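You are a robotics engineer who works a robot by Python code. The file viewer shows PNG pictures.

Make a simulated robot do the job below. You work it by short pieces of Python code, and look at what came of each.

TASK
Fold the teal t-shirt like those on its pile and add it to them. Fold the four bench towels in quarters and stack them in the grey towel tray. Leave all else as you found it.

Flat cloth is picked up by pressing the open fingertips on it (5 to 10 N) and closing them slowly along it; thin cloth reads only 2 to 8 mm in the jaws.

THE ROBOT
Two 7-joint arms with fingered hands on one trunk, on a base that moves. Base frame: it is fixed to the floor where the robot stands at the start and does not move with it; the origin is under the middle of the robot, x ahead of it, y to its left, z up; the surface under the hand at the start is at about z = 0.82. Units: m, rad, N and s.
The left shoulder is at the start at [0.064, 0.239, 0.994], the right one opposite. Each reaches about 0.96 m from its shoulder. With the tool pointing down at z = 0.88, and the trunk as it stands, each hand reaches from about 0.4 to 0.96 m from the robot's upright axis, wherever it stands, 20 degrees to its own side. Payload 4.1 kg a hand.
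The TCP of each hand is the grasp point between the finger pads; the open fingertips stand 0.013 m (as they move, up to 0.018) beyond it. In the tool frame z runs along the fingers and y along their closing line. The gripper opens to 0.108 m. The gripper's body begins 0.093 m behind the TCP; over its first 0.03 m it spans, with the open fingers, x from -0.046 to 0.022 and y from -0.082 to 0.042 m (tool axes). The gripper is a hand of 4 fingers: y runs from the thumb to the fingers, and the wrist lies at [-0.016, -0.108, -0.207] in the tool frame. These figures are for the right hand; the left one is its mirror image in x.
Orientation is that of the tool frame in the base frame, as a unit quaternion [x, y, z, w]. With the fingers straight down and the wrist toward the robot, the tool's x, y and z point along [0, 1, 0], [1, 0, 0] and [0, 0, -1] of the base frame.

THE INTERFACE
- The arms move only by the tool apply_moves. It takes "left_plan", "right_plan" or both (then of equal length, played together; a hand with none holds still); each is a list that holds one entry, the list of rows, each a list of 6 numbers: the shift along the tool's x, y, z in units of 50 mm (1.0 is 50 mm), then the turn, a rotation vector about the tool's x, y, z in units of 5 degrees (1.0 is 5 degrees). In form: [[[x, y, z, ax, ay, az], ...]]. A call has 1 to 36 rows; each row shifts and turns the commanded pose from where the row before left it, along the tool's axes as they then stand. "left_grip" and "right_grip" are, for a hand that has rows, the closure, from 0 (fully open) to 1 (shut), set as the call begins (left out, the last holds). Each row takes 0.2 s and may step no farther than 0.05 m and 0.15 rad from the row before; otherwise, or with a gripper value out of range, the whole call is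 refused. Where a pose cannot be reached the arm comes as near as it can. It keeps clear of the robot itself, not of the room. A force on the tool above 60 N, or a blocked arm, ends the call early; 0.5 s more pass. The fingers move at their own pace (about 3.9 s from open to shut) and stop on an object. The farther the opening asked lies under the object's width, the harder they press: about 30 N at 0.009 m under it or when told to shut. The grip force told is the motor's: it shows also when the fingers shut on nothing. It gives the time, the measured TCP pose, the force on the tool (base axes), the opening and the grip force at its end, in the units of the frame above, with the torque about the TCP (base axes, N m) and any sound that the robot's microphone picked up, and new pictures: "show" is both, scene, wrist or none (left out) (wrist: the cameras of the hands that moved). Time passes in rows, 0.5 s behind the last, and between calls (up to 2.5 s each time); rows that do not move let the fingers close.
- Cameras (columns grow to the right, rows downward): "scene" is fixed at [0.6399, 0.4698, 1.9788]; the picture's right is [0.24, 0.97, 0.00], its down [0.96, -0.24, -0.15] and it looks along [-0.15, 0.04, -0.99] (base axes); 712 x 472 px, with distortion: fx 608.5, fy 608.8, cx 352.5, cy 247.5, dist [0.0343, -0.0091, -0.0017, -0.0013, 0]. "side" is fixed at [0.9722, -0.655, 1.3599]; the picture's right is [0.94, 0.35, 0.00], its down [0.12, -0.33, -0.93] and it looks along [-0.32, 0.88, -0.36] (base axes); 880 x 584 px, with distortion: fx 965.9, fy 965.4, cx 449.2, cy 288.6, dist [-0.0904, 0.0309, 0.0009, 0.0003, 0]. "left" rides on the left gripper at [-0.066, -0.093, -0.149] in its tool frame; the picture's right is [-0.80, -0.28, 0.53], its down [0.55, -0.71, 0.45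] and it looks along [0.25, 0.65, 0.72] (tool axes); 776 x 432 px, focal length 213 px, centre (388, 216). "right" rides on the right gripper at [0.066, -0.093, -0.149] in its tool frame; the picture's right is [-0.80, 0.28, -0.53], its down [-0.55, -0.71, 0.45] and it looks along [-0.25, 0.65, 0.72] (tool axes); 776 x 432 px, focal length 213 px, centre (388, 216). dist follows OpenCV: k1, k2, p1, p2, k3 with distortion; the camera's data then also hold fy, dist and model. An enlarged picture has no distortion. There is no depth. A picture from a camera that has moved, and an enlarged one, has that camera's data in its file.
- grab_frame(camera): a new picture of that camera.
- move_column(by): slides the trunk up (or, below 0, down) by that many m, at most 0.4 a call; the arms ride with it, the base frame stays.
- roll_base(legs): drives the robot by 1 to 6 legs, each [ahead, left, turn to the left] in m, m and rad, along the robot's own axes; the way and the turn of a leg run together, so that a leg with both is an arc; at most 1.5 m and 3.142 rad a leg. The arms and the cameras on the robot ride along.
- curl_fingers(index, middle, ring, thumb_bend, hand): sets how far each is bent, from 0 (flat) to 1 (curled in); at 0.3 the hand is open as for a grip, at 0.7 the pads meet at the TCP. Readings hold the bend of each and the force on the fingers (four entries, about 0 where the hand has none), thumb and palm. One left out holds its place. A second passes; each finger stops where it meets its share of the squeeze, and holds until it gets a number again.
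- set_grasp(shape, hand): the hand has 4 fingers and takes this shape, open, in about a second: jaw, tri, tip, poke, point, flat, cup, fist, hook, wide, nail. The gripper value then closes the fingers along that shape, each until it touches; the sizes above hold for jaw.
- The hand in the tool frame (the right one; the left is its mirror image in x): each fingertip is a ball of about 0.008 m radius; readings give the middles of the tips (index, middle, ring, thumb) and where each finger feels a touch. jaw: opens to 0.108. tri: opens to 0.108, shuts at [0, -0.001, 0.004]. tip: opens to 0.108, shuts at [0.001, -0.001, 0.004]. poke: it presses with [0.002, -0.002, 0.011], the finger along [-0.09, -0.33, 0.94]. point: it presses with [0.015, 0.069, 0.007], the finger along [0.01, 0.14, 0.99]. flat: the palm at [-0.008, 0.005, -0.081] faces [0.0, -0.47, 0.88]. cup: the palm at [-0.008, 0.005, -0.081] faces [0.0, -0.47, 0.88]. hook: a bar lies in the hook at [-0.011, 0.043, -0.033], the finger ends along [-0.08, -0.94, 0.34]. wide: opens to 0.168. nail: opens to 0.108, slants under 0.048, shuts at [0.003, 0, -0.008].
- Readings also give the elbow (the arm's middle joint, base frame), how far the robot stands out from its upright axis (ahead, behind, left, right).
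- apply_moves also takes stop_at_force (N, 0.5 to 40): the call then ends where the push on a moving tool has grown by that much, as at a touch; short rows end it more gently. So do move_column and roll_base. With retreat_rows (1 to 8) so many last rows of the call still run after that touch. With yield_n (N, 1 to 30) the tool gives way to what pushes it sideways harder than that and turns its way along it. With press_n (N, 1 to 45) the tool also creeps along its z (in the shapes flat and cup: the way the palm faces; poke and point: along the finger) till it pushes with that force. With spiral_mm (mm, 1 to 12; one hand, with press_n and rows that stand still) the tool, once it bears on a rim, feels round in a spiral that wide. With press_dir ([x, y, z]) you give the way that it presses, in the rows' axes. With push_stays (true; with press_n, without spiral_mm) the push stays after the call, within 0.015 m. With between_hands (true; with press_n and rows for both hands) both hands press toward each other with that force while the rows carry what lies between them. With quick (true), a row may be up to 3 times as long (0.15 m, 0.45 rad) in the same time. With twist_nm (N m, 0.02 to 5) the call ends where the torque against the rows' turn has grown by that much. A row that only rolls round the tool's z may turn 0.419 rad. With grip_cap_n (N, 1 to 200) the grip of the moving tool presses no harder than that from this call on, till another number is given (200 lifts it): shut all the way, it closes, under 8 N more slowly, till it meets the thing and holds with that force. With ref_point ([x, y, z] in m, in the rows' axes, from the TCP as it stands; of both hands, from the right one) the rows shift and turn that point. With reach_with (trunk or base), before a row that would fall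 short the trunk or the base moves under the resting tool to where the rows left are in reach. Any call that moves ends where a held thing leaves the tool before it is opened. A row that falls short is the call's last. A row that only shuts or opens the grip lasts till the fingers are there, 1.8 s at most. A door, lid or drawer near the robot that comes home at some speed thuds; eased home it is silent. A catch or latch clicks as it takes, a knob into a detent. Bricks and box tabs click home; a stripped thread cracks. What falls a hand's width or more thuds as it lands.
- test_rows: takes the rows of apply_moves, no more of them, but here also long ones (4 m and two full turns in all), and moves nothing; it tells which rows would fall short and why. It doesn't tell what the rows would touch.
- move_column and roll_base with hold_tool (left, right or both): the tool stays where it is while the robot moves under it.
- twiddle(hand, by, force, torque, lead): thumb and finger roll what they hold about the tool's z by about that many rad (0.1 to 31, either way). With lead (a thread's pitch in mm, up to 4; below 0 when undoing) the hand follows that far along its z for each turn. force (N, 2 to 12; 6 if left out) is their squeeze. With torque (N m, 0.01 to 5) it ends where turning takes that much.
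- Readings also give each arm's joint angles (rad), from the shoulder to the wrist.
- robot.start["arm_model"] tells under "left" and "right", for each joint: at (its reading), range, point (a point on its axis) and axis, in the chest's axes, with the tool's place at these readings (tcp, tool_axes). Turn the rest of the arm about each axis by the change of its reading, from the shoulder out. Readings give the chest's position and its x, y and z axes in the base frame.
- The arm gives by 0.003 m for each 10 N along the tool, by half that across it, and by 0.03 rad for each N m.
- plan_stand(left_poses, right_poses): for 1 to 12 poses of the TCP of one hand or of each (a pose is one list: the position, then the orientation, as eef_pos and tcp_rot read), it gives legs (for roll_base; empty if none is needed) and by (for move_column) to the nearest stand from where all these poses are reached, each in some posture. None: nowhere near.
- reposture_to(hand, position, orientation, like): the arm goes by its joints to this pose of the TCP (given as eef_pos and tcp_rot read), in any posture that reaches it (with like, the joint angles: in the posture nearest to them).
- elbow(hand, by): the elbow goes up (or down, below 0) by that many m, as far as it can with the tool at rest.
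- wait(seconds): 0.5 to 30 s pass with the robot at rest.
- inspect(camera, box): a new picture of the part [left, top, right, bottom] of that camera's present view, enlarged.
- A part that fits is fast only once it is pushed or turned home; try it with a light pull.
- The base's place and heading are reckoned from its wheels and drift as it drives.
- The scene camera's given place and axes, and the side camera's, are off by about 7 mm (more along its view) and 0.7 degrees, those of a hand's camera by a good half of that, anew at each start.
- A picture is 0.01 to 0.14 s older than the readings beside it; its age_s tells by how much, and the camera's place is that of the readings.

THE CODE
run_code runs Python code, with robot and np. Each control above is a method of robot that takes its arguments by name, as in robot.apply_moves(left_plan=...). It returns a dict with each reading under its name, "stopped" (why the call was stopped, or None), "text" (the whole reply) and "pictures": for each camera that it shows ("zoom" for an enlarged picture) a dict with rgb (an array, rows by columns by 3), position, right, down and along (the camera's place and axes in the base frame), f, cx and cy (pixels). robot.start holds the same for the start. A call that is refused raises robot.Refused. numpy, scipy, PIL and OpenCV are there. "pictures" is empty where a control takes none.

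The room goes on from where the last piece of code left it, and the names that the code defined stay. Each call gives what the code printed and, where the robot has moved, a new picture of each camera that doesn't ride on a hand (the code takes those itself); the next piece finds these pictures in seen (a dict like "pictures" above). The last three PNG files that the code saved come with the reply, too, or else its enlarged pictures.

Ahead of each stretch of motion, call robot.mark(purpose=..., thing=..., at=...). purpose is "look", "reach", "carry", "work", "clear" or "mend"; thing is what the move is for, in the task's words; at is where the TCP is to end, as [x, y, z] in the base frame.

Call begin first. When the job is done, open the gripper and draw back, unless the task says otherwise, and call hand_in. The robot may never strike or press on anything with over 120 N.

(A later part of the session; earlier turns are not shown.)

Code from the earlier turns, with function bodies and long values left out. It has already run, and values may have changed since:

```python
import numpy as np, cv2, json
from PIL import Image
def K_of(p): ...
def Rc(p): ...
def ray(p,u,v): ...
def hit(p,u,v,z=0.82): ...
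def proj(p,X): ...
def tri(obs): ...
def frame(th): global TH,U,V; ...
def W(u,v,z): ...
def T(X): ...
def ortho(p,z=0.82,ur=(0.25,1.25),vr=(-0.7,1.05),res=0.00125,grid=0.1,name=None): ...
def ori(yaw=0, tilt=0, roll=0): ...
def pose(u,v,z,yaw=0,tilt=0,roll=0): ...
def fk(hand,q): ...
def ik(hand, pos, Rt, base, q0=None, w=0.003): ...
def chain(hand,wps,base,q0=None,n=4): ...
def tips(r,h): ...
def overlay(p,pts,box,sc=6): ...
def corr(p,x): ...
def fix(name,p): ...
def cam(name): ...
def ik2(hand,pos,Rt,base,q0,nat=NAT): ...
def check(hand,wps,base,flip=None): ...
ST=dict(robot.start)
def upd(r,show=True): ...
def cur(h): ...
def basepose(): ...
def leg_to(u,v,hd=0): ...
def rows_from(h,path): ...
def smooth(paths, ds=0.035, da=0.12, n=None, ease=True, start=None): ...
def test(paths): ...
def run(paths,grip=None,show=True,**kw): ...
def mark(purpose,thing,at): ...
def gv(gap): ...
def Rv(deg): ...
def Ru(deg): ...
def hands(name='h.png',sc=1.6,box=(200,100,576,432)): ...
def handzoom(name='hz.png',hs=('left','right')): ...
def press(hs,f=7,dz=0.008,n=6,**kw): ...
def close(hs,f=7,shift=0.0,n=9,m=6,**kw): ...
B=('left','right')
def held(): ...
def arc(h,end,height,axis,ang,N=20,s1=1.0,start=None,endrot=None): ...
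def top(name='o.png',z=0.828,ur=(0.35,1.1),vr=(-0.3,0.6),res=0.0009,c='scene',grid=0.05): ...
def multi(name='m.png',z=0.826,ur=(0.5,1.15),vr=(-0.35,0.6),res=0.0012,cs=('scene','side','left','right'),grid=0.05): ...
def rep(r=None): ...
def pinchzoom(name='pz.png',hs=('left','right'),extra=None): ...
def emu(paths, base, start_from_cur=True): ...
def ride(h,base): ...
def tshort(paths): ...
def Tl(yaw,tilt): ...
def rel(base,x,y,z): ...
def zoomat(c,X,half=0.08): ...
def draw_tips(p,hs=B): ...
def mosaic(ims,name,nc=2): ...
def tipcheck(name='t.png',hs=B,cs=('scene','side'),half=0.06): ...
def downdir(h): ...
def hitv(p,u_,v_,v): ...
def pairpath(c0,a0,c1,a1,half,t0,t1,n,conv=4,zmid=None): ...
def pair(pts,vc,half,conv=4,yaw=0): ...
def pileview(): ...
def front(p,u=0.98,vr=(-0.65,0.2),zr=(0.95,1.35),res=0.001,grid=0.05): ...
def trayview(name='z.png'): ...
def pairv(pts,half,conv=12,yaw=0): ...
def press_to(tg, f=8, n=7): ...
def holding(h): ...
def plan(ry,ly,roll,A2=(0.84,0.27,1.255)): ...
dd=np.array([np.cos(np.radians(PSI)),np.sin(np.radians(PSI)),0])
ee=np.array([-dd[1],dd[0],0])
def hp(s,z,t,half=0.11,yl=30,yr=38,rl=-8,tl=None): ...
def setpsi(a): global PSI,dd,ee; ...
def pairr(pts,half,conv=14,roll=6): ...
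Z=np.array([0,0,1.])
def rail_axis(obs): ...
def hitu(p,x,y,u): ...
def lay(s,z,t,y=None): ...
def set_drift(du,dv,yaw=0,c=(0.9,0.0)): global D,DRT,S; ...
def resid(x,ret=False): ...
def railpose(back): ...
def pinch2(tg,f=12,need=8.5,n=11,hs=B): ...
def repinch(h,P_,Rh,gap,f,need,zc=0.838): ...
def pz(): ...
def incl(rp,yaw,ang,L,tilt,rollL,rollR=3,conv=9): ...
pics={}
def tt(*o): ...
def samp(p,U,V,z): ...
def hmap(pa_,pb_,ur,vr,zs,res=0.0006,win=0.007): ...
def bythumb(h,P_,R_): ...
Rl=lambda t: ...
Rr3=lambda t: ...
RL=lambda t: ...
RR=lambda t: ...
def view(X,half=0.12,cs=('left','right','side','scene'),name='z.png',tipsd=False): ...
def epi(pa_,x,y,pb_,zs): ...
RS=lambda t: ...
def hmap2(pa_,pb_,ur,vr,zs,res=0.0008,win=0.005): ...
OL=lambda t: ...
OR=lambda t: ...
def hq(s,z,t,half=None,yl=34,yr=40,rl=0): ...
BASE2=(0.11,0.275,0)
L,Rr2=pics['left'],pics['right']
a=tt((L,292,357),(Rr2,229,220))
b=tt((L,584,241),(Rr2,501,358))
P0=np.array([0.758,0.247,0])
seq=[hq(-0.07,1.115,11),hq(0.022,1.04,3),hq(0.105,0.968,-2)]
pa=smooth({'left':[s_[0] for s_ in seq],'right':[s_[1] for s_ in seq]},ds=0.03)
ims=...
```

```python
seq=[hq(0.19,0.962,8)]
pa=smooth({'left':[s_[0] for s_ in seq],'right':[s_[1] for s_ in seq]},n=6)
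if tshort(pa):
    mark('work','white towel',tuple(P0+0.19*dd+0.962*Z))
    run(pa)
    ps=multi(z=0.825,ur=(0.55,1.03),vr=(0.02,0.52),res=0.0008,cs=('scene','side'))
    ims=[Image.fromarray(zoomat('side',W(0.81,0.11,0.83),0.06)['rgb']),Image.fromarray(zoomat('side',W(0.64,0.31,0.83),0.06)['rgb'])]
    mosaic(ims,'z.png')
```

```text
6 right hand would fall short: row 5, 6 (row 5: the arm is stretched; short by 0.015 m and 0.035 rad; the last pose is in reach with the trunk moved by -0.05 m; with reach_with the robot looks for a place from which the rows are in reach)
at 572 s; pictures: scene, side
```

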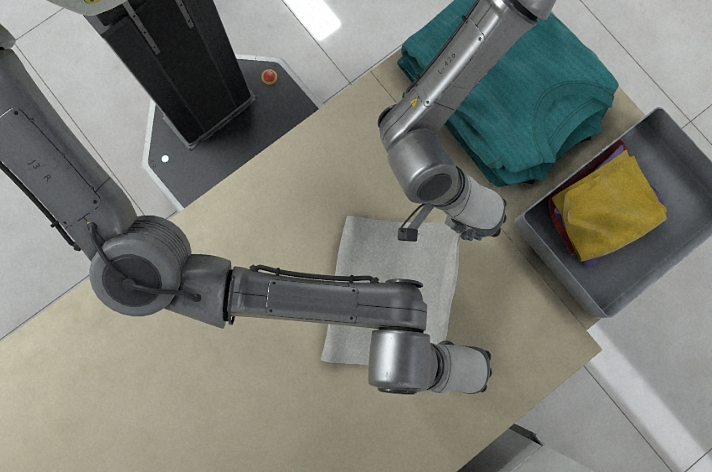

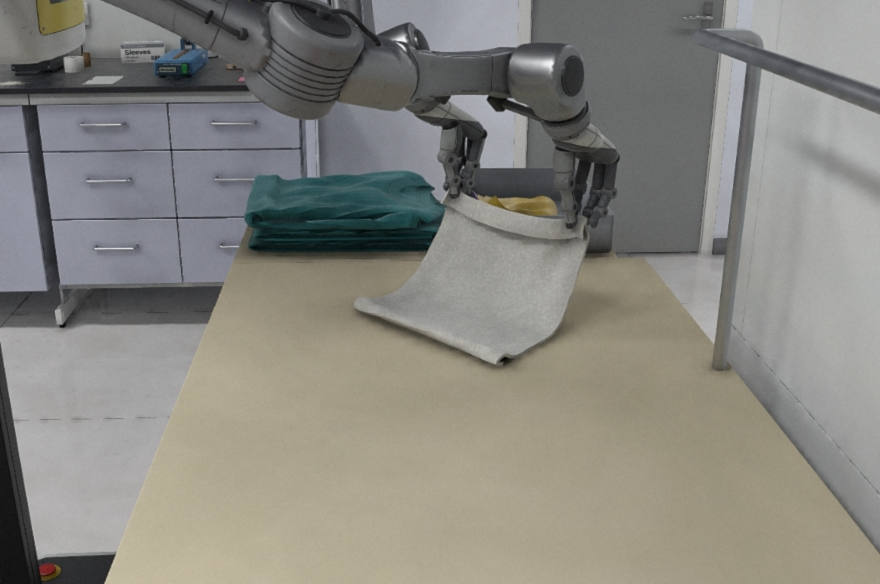

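```python
mark('work','white towel',tuple(P0+0.185*dd+0.968*Z))
b0=basepose()
upd(robot.roll_base(legs=[leg_to(b0[0]+0.06,b0[1]+0.052,b0[2])]))
print(basepose())
ps=multi(z=0.825,ur=(0.55,1.03),vr=(0.02,0.52),res=0.0008,cs=('scene','side'))
ims=[Image.fromarray(zoomat('side',W(0.81,0.11,0.83),0.06)['rgb']),Image.fromarray(zoomat('side',W(0.64,0.31,0.83),0.06)['rgb'])]
mosaic(ims,'z.png')
```

```text
t 573.9 stopped None
  l [0.8246 0.4505 0.9683] F [-0.6  0.3  2.3] gap 0.0 sep 0.0116 0.0112 lowtip 0.9546 elb [0.62 0.67 1.37] q [ 1.4  0.7 -2.   1.8  0.8 -1.3  2.4]
  r [0.9701 0.2907 0.9676] F [-1.1  0.   0. ] gap 0.0 sep 0.0165 0.0191 lowtip 0.9544 elb [0.6  0.05 1.23] q [ 1.   0.3 -1.   1.   1.  -0.9  0.1]
(np.float64(0.1691434019120045), np.float64(0.31976514755306606), np.float64(-0.7660261791493305), 1.3899)
at 574 s; pictures: scene, side, m.png, z.png
```

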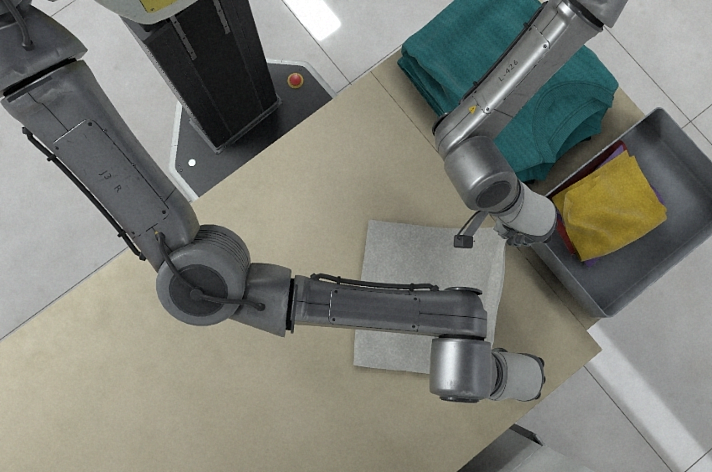

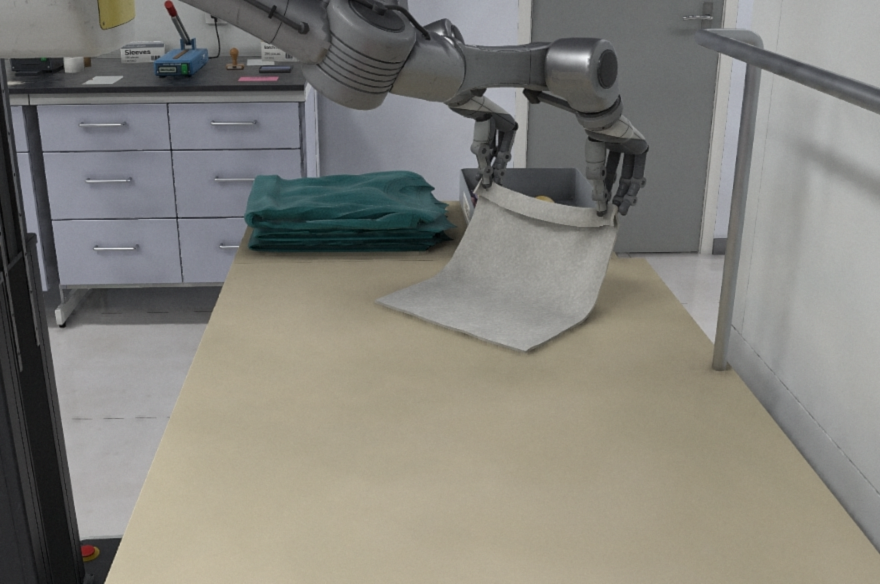

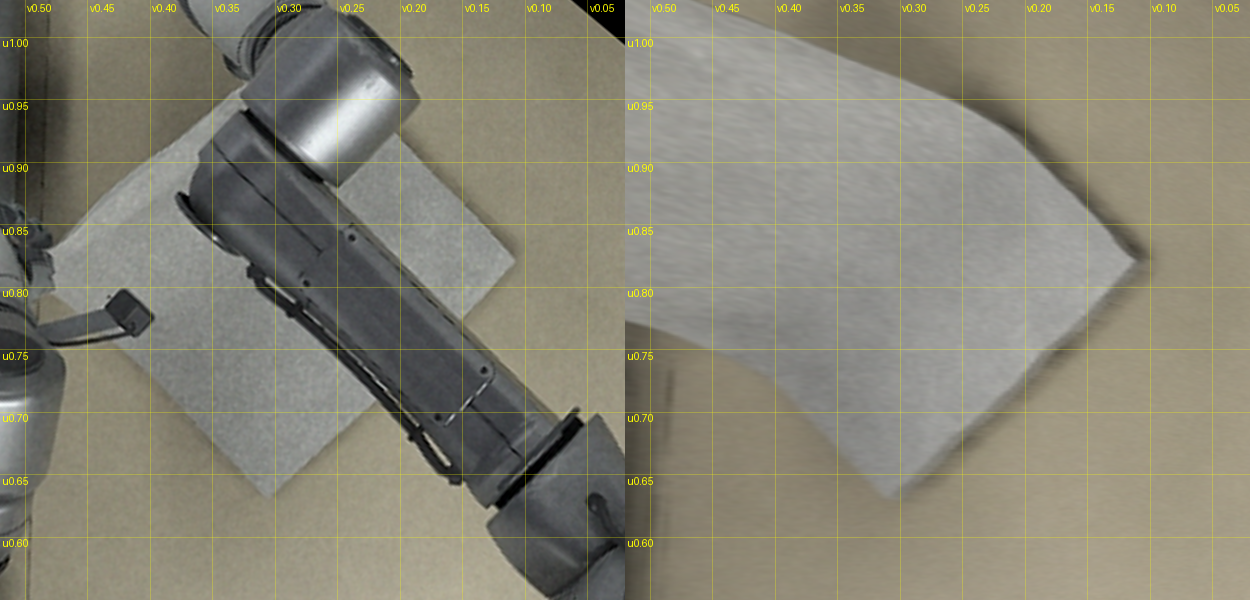

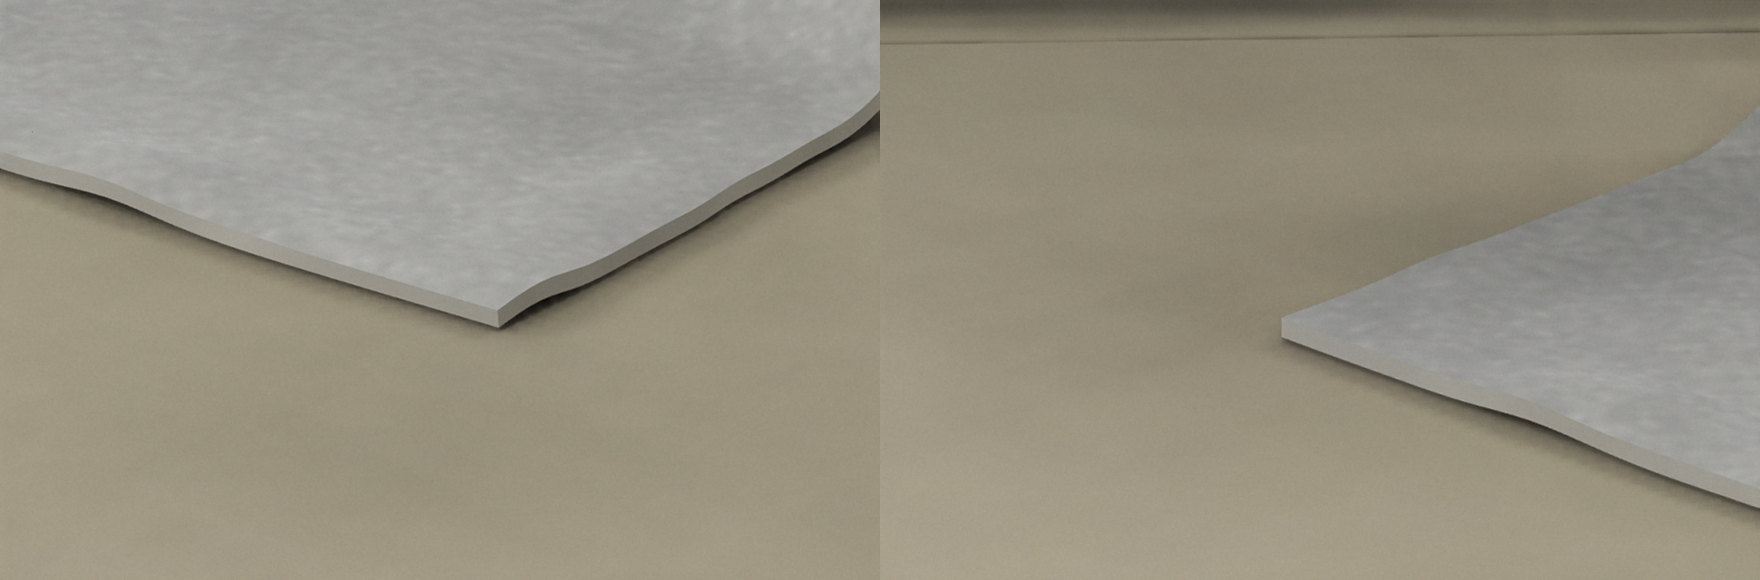

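```python
setpsi(43.7);P0=np.array([0.7265,0.207,0])
seq=[hq(0.205,0.957,2),hq(0.155,0.947,4),hq(0.105,0.92,-2),hq(0.07,0.882,-9)]
fin=[hq(0.05,0.853,-12),hq(0.035,0.846,-3)]
pa=smooth({'left':[s_[0] for s_ in seq],'right':[s_[1] for s_ in seq]},ds=0.026)
if tshort(smooth({'left':[s_[0] for s_ in seq+fin],'right':[s_[1] for s_ in seq+fin]},ds=0.03)):
    mark('work','white towel',tuple(P0+0.05*dd+0.853*Z))
    run(pa)
    ps=multi(z=0.826,ur=(0.58,1.0),vr=(0.05,0.49),res=0.0007)
    Image.fromarray(zoomat('side',W(0.80,0.26,0.85),0.13)['rgb']).save('z.png')
```

```text
11 every row is in reach
t 577.3 stopped None
  l [0.7029 0.3323 0.8826] F [-0.8  0.6  2.9] gap 0.0 sep 0.0132 0.0131 lowtip 0.8684 elb [0.62 0.6  1.29] q [ 1.3  0.4 -1.9  1.8  0.8 -1.4  2.6]
  r [0.8516 0.1754 0.8826] F [1.7 0.3 2.1] gap 0.0 sep 0.0163 0.0191 lowtip 0.8687 elb [ 0.52 -0.07  1.16] q [ 0.8  0.6 -1.   1.4  0.8 -0.9  0.2]
at 577 s; pictures: scene, side, m.png, z.png
```

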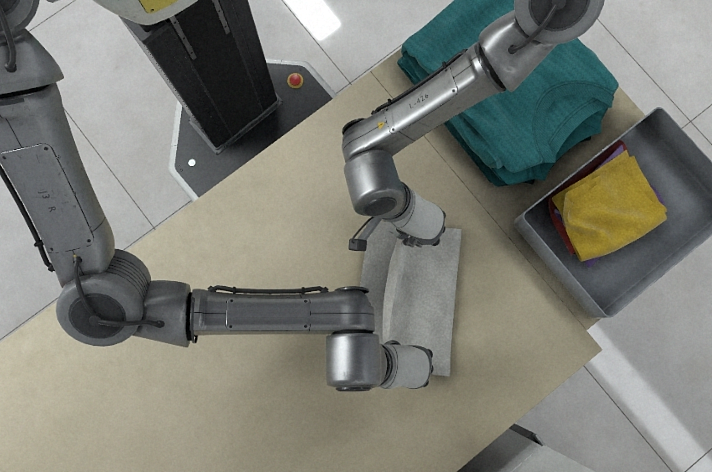

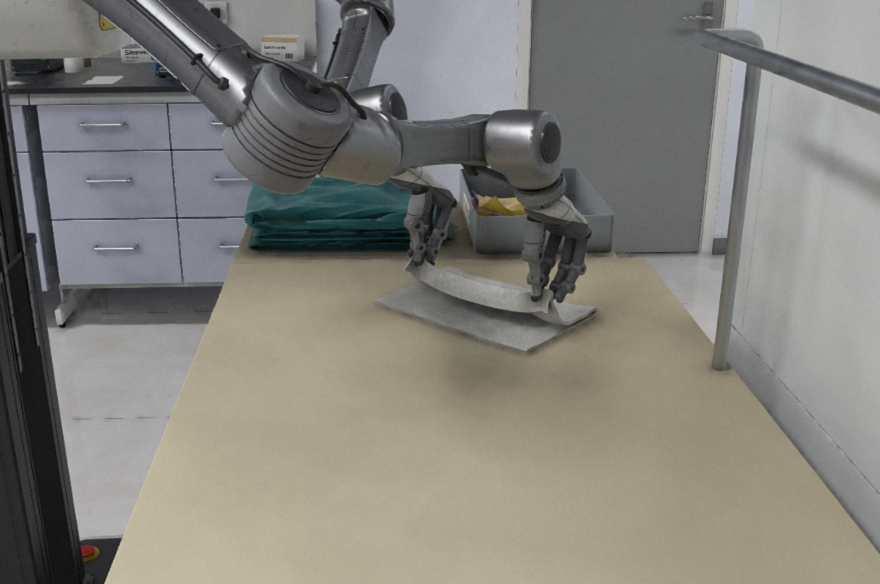

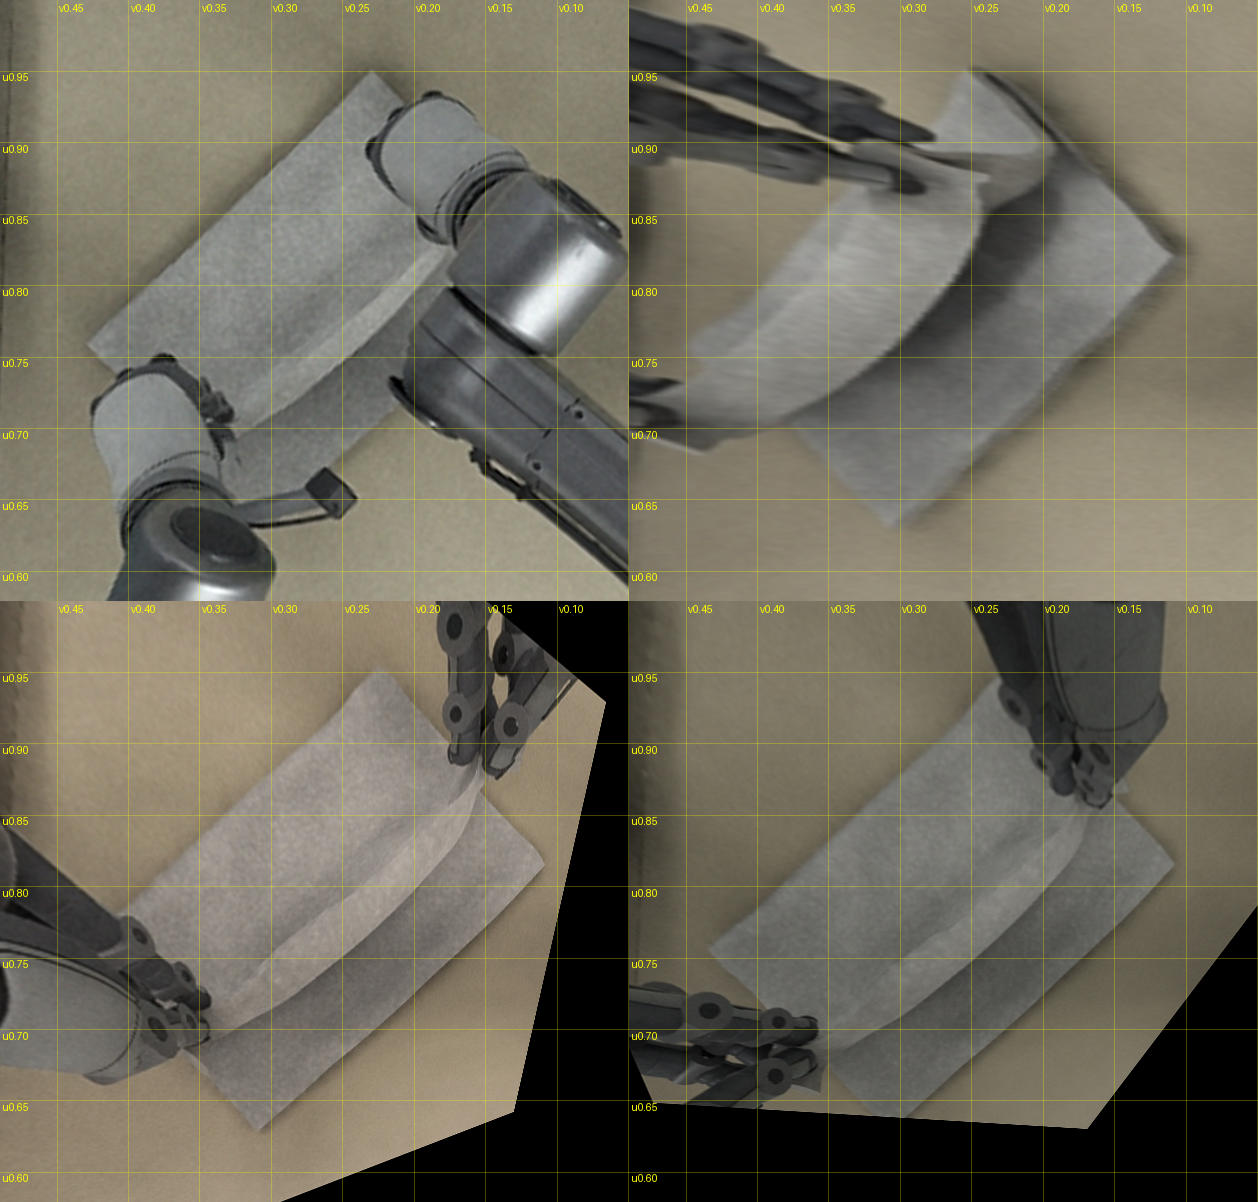

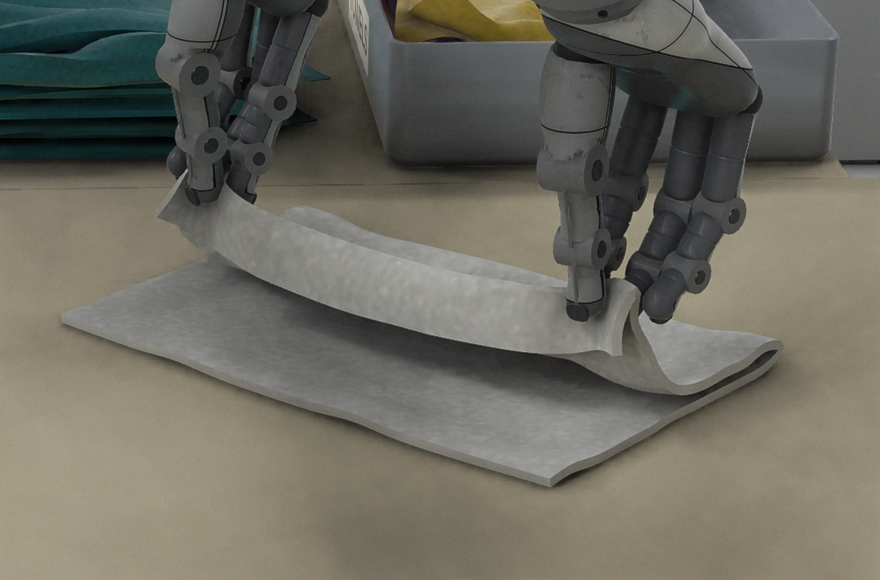

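```python
fin=[hq(0.049,0.860,-15),hq(0.054,0.843,-10)]
pa=smooth({'left':[s_[0] for s_ in fin],'right':[s_[1] for s_ in fin]},ds=0.011)
run(pa,show=False)
a_=Image.fromarray(zoomat('side',W(0.77,0.24,0.84),0.10)['rgb'])
mark('clear','white towel',tuple(P0+0.036*dd+0.843*Z))
fin=[hq(0.036,0.8425,2,0.109)]
pa=smooth({'left':[s_[0] for s_ in fin],'right':[s_[1] for s_ in fin]},n=6,ease=False)
run(pa,grip={h:gv(0.032) for h in B})
mosaic([a_,Image.fromarray(zoomat('side',W(0.77,0.24,0.84),0.10)['rgb'])],'z.png')
ps=multi(z=0.828,ur=(0.58,1.0),vr=(0.05,0.49),res=0.0007,cs=('left','right'))
```

```text
t 580.7 stopped None
  l [0.678  0.3103 0.8425] F [ 0.7 -0.6  4.1] gap 0.0328 sep 0.0478 0.0478 lowtip 0.8305 elb [0.6  0.55 1.23] q [ 1.1  0.2 -2.   1.7  0.6 -1.6  2.7]
  r [0.8275 0.1542 0.8422] F [0.2 1.3 2. ] gap 0.0338 sep 0.0481 0.0490 lowtip 0.8305 elb [ 0.46 -0.1   1.13] q [ 0.6  0.6 -1.   1.5  0.7 -0.7  0.2]
at 581 s; pictures: scene, side, z.png, m.png
```

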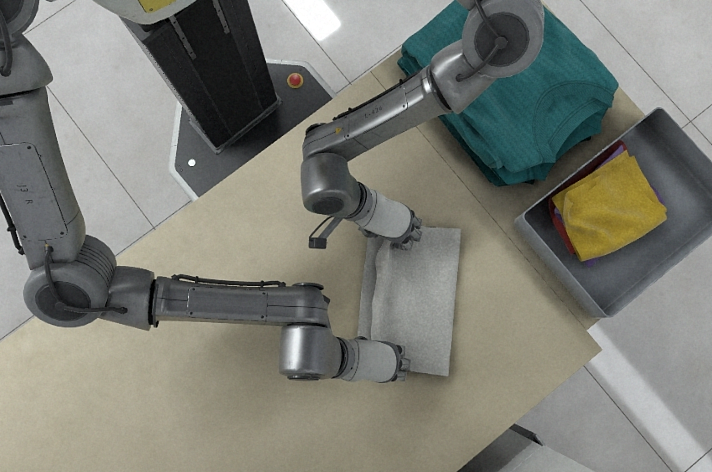

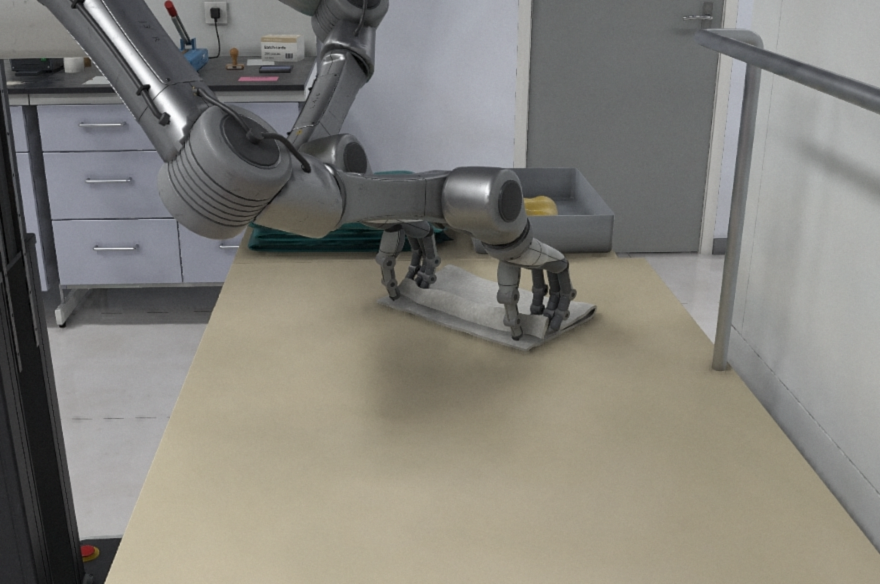

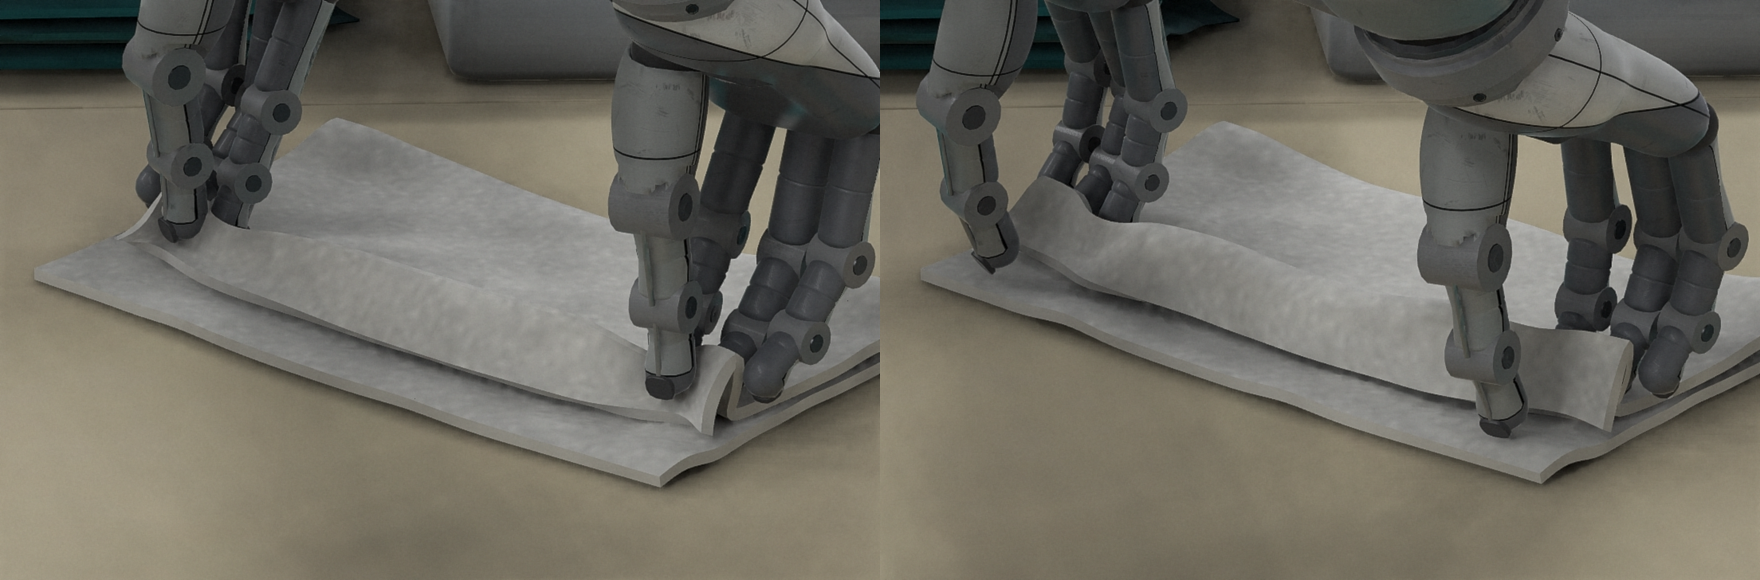

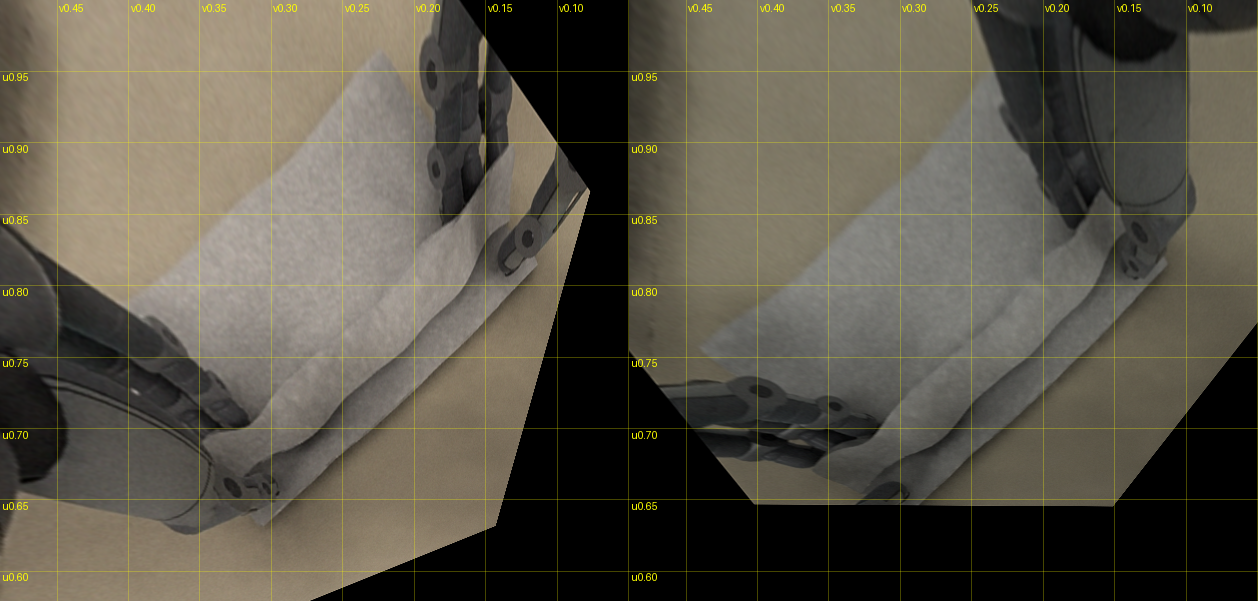

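```python
def two(seq): return {'left':[s_[0] for s_ in seq],'right':[s_[1] for s_ in seq]}
mark('mend','white towel',tuple(P0+0.064*dd+0.838*Z))
pa=smooth(two([hq(0.040,0.851,-4,0.113),hq(0.044,0.852,-9,0.114)]),n=6,ease=False)
run(pa,grip={h:gv(0.004) for h in B})
a_=Image.fromarray(zoomat('side',W(0.77,0.24,0.84),0.10)['rgb'])
pa=smooth(two([hq(0.045,0.854,-20,0.114),hq(0.055,0.846,-18,0.114),hq(0.066,0.840,-4,0.114)]),ds=0.01,da=0.11,ease=False)
if tshort(pa):
    run(pa)
    mosaic([a_,Image.fromarray(zoomat('side',W(0.77,0.24,0.84),0.10)['rgb']),Image.fromarray(zoomat('left',ST['left_eef_pos'],0.05)['rgb']),Image.fromarray(zoomat('right',ST['right_eef_pos'],0.05)['rgb'])],'z.png')
```

```text
t 582.6 stopped None
  l [0.6795 0.32   0.8517] F [1.4 0.2 2.3] gap 0.0057 sep 0.0169 0.0165 lowtip 0.8387 elb [0.61 0.59 1.24] q [ 1.2  0.4 -1.9  1.8  0.7 -1.4  2.6]
  r [0.837  0.1549 0.8516] F [ 1.2 -2.1  1.7] gap 0.0021 sep 0.0183 0.0205 lowtip 0.8386 elb [ 0.5  -0.08  1.16] q [ 0.7  0.6 -1.   1.4  0.8 -0.9  0.2]
6 every row is in reach
t 584.5 stopped None
  l [0.6956 0.3348 0.8418] F [-1.5  0.3  7.2] gap 0.0016 sep 0.0205 0.0188 lowtip 0.8283 elb [0.61 0.59 1.24] q [ 1.1  0.3 -2.   1.7  0.6 -1.5  2.6]
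  r [0.8531 0.1699 0.841 ] F [-0.2  0.2  5. ] gap 0.0003 sep 0.0198 0.0214 lowtip 0.8280 elb [ 0.5  -0.07  1.15] q [ 0.7  0.5 -1.   1.3  0.8 -0.8  0.2]
at 585 s; pictures: scene, side, z.png
```

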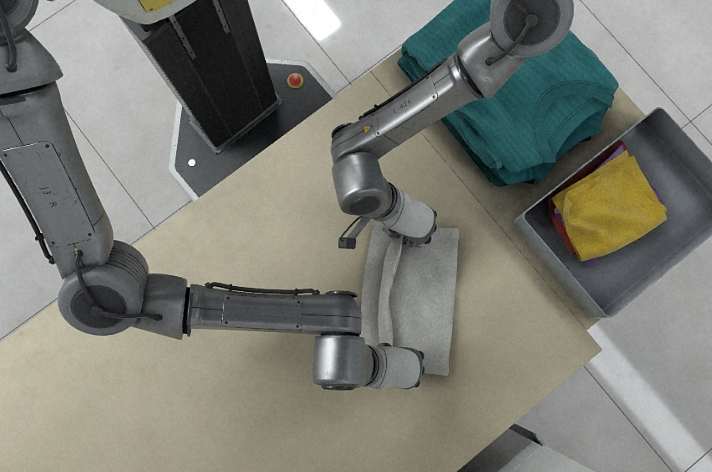

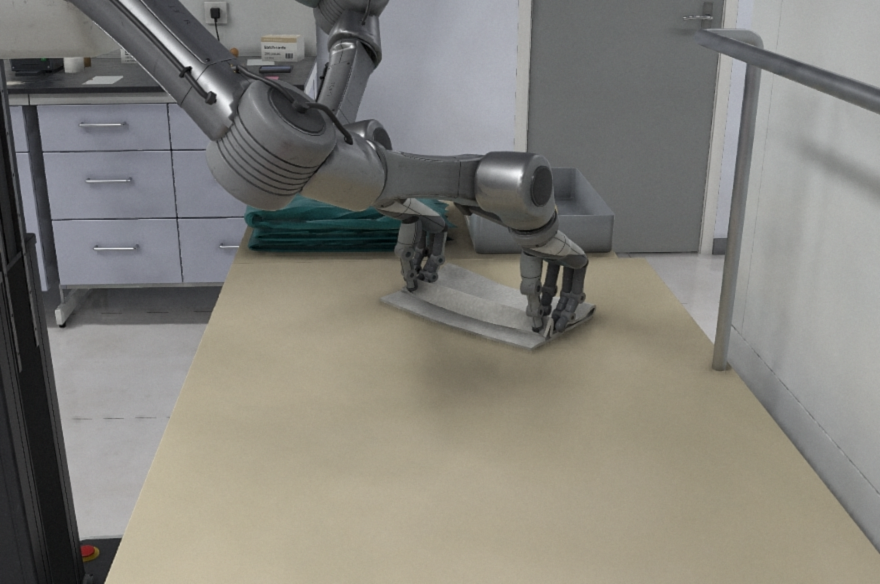

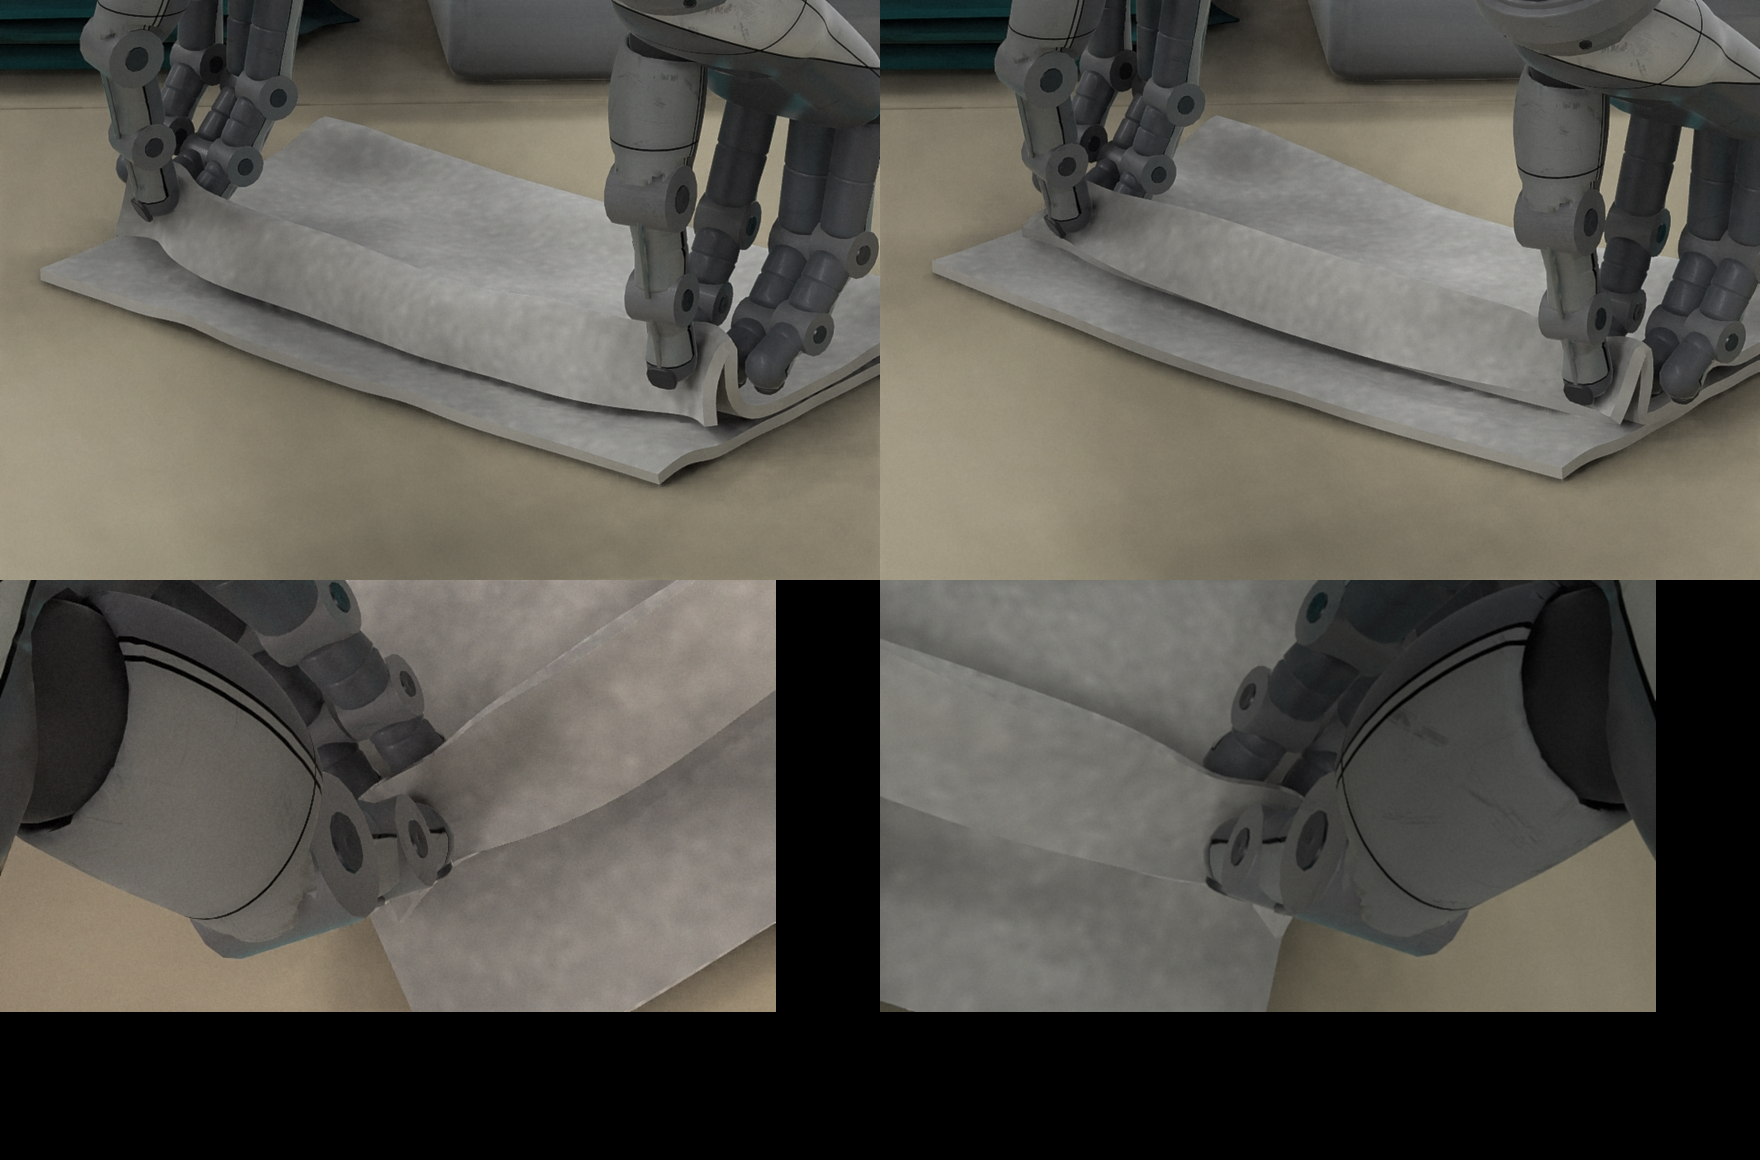

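```python
pa=smooth(two([hq(0.068,0.840,4,0.114)]),n=2,ease=False)
run({h:pa[h]+[pa[h][-1]]*2 for h in B},press_n=6,show=False)
print([ST[h+'_contact_force'][2] for h in B])
rows=[[0,-0.002/0.05,0,0,0,0]]*5
upd(robot.apply_moves(left_plan=[rows],right_plan=[rows],left_grip=gv(0.024),right_grip=gv(0.024),press_n=6))
mosaic([Image.fromarray(zoomat('side',W(0.77,0.24,0.84),0.10)['rgb']),Image.fromarray(zoomat('scene',W(0.78,0.26,0.84),0.14)['rgb']),Image.fromarray(zoomat('left',ST['left_eef_pos'],0.05)['rgb']),Image.fromarray(zoomat('right',ST['right_eef_pos'],0.05)['rgb'])],'z.png')
```

```text
[8.5, 6.8]
t 587.5 stopped None
  l [0.6885 0.3307 0.8395] F [ 1.8 -0.7  3.3] gap 0.0237 sep 0.0269 0.0285 lowtip 0.8296 elb [0.6  0.56 1.22] q [ 1.1  0.3 -2.   1.7  0.6 -1.6  2.7]
  r [0.8463 0.1651 0.8374] F [2.9 0.9 2.3] gap 0.0234 sep 0.0193 0.0194 lowtip 0.8275 elb [ 0.47 -0.09  1.13] q [ 0.6  0.6 -1.   1.4  0.7 -0.6  0.2]
at 589 s; pictures: scene, side, z.png
```

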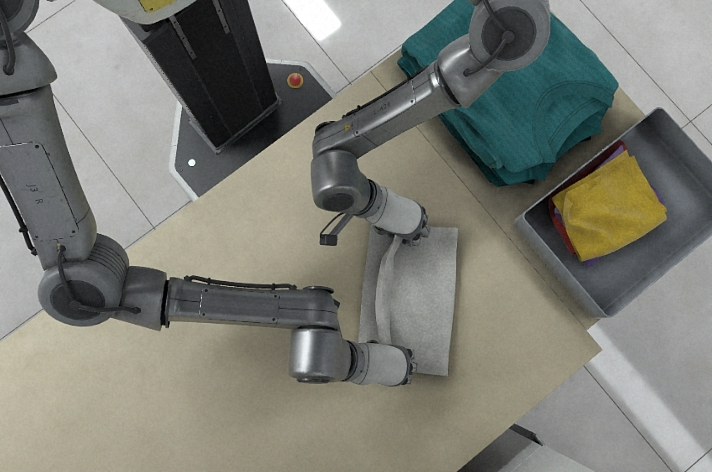

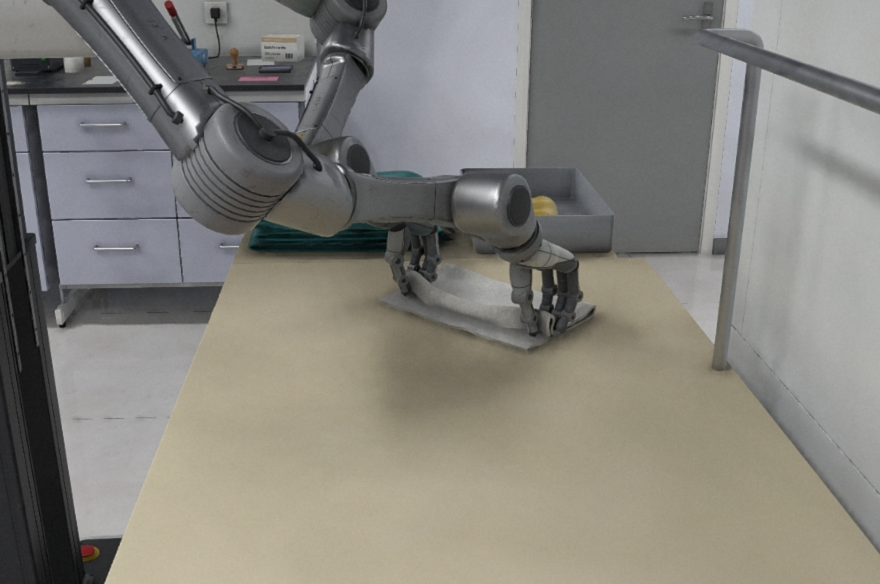

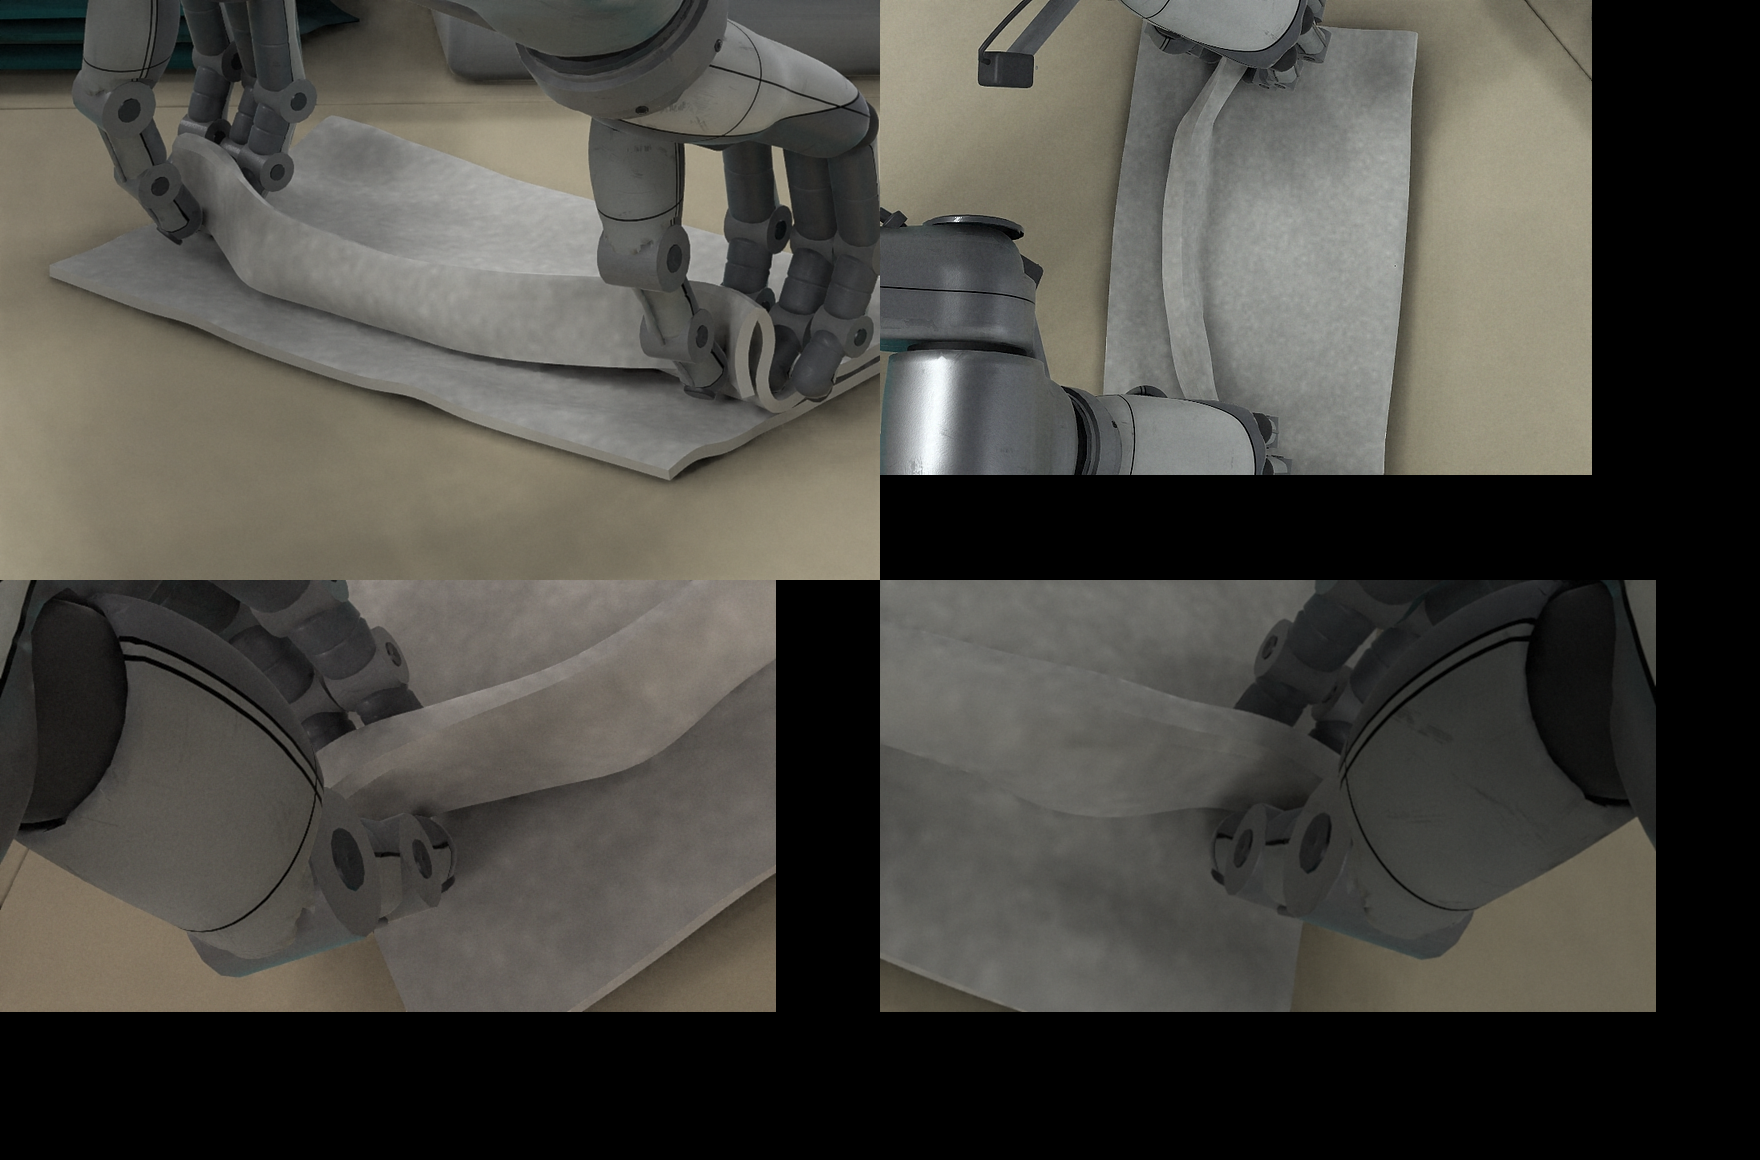

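```python
ims=[]
for c,h in (('right','left'),('left','right'),('side','left'),('side','right')):
    p=zoomat(c,ST[h+'_eef_pos'],0.04); pics[c+h]=p; ims.append(draw_tips(p))
mosaic(ims,'z.png')
for h in B:
    print(h,[ (round(float((T(x)-P0)@dd),4),round(float((T(x)-P0)@ee),4),round(float(x[2]),4)) for x in tips(ST,h)])
```

```text
left [(0.0723, 0.1051, 0.8377), (0.0768, 0.1224, 0.8376), (0.0777, 0.1406, 0.8413), (0.0469, 0.1169, 0.8384)]
right [(0.0738, -0.1059, 0.8355), (0.0725, -0.1247, 0.8371), (0.0728, -0.1423, 0.8387), (0.0537, -0.1109, 0.8397)]
at 589 s; pictures: z.png
```

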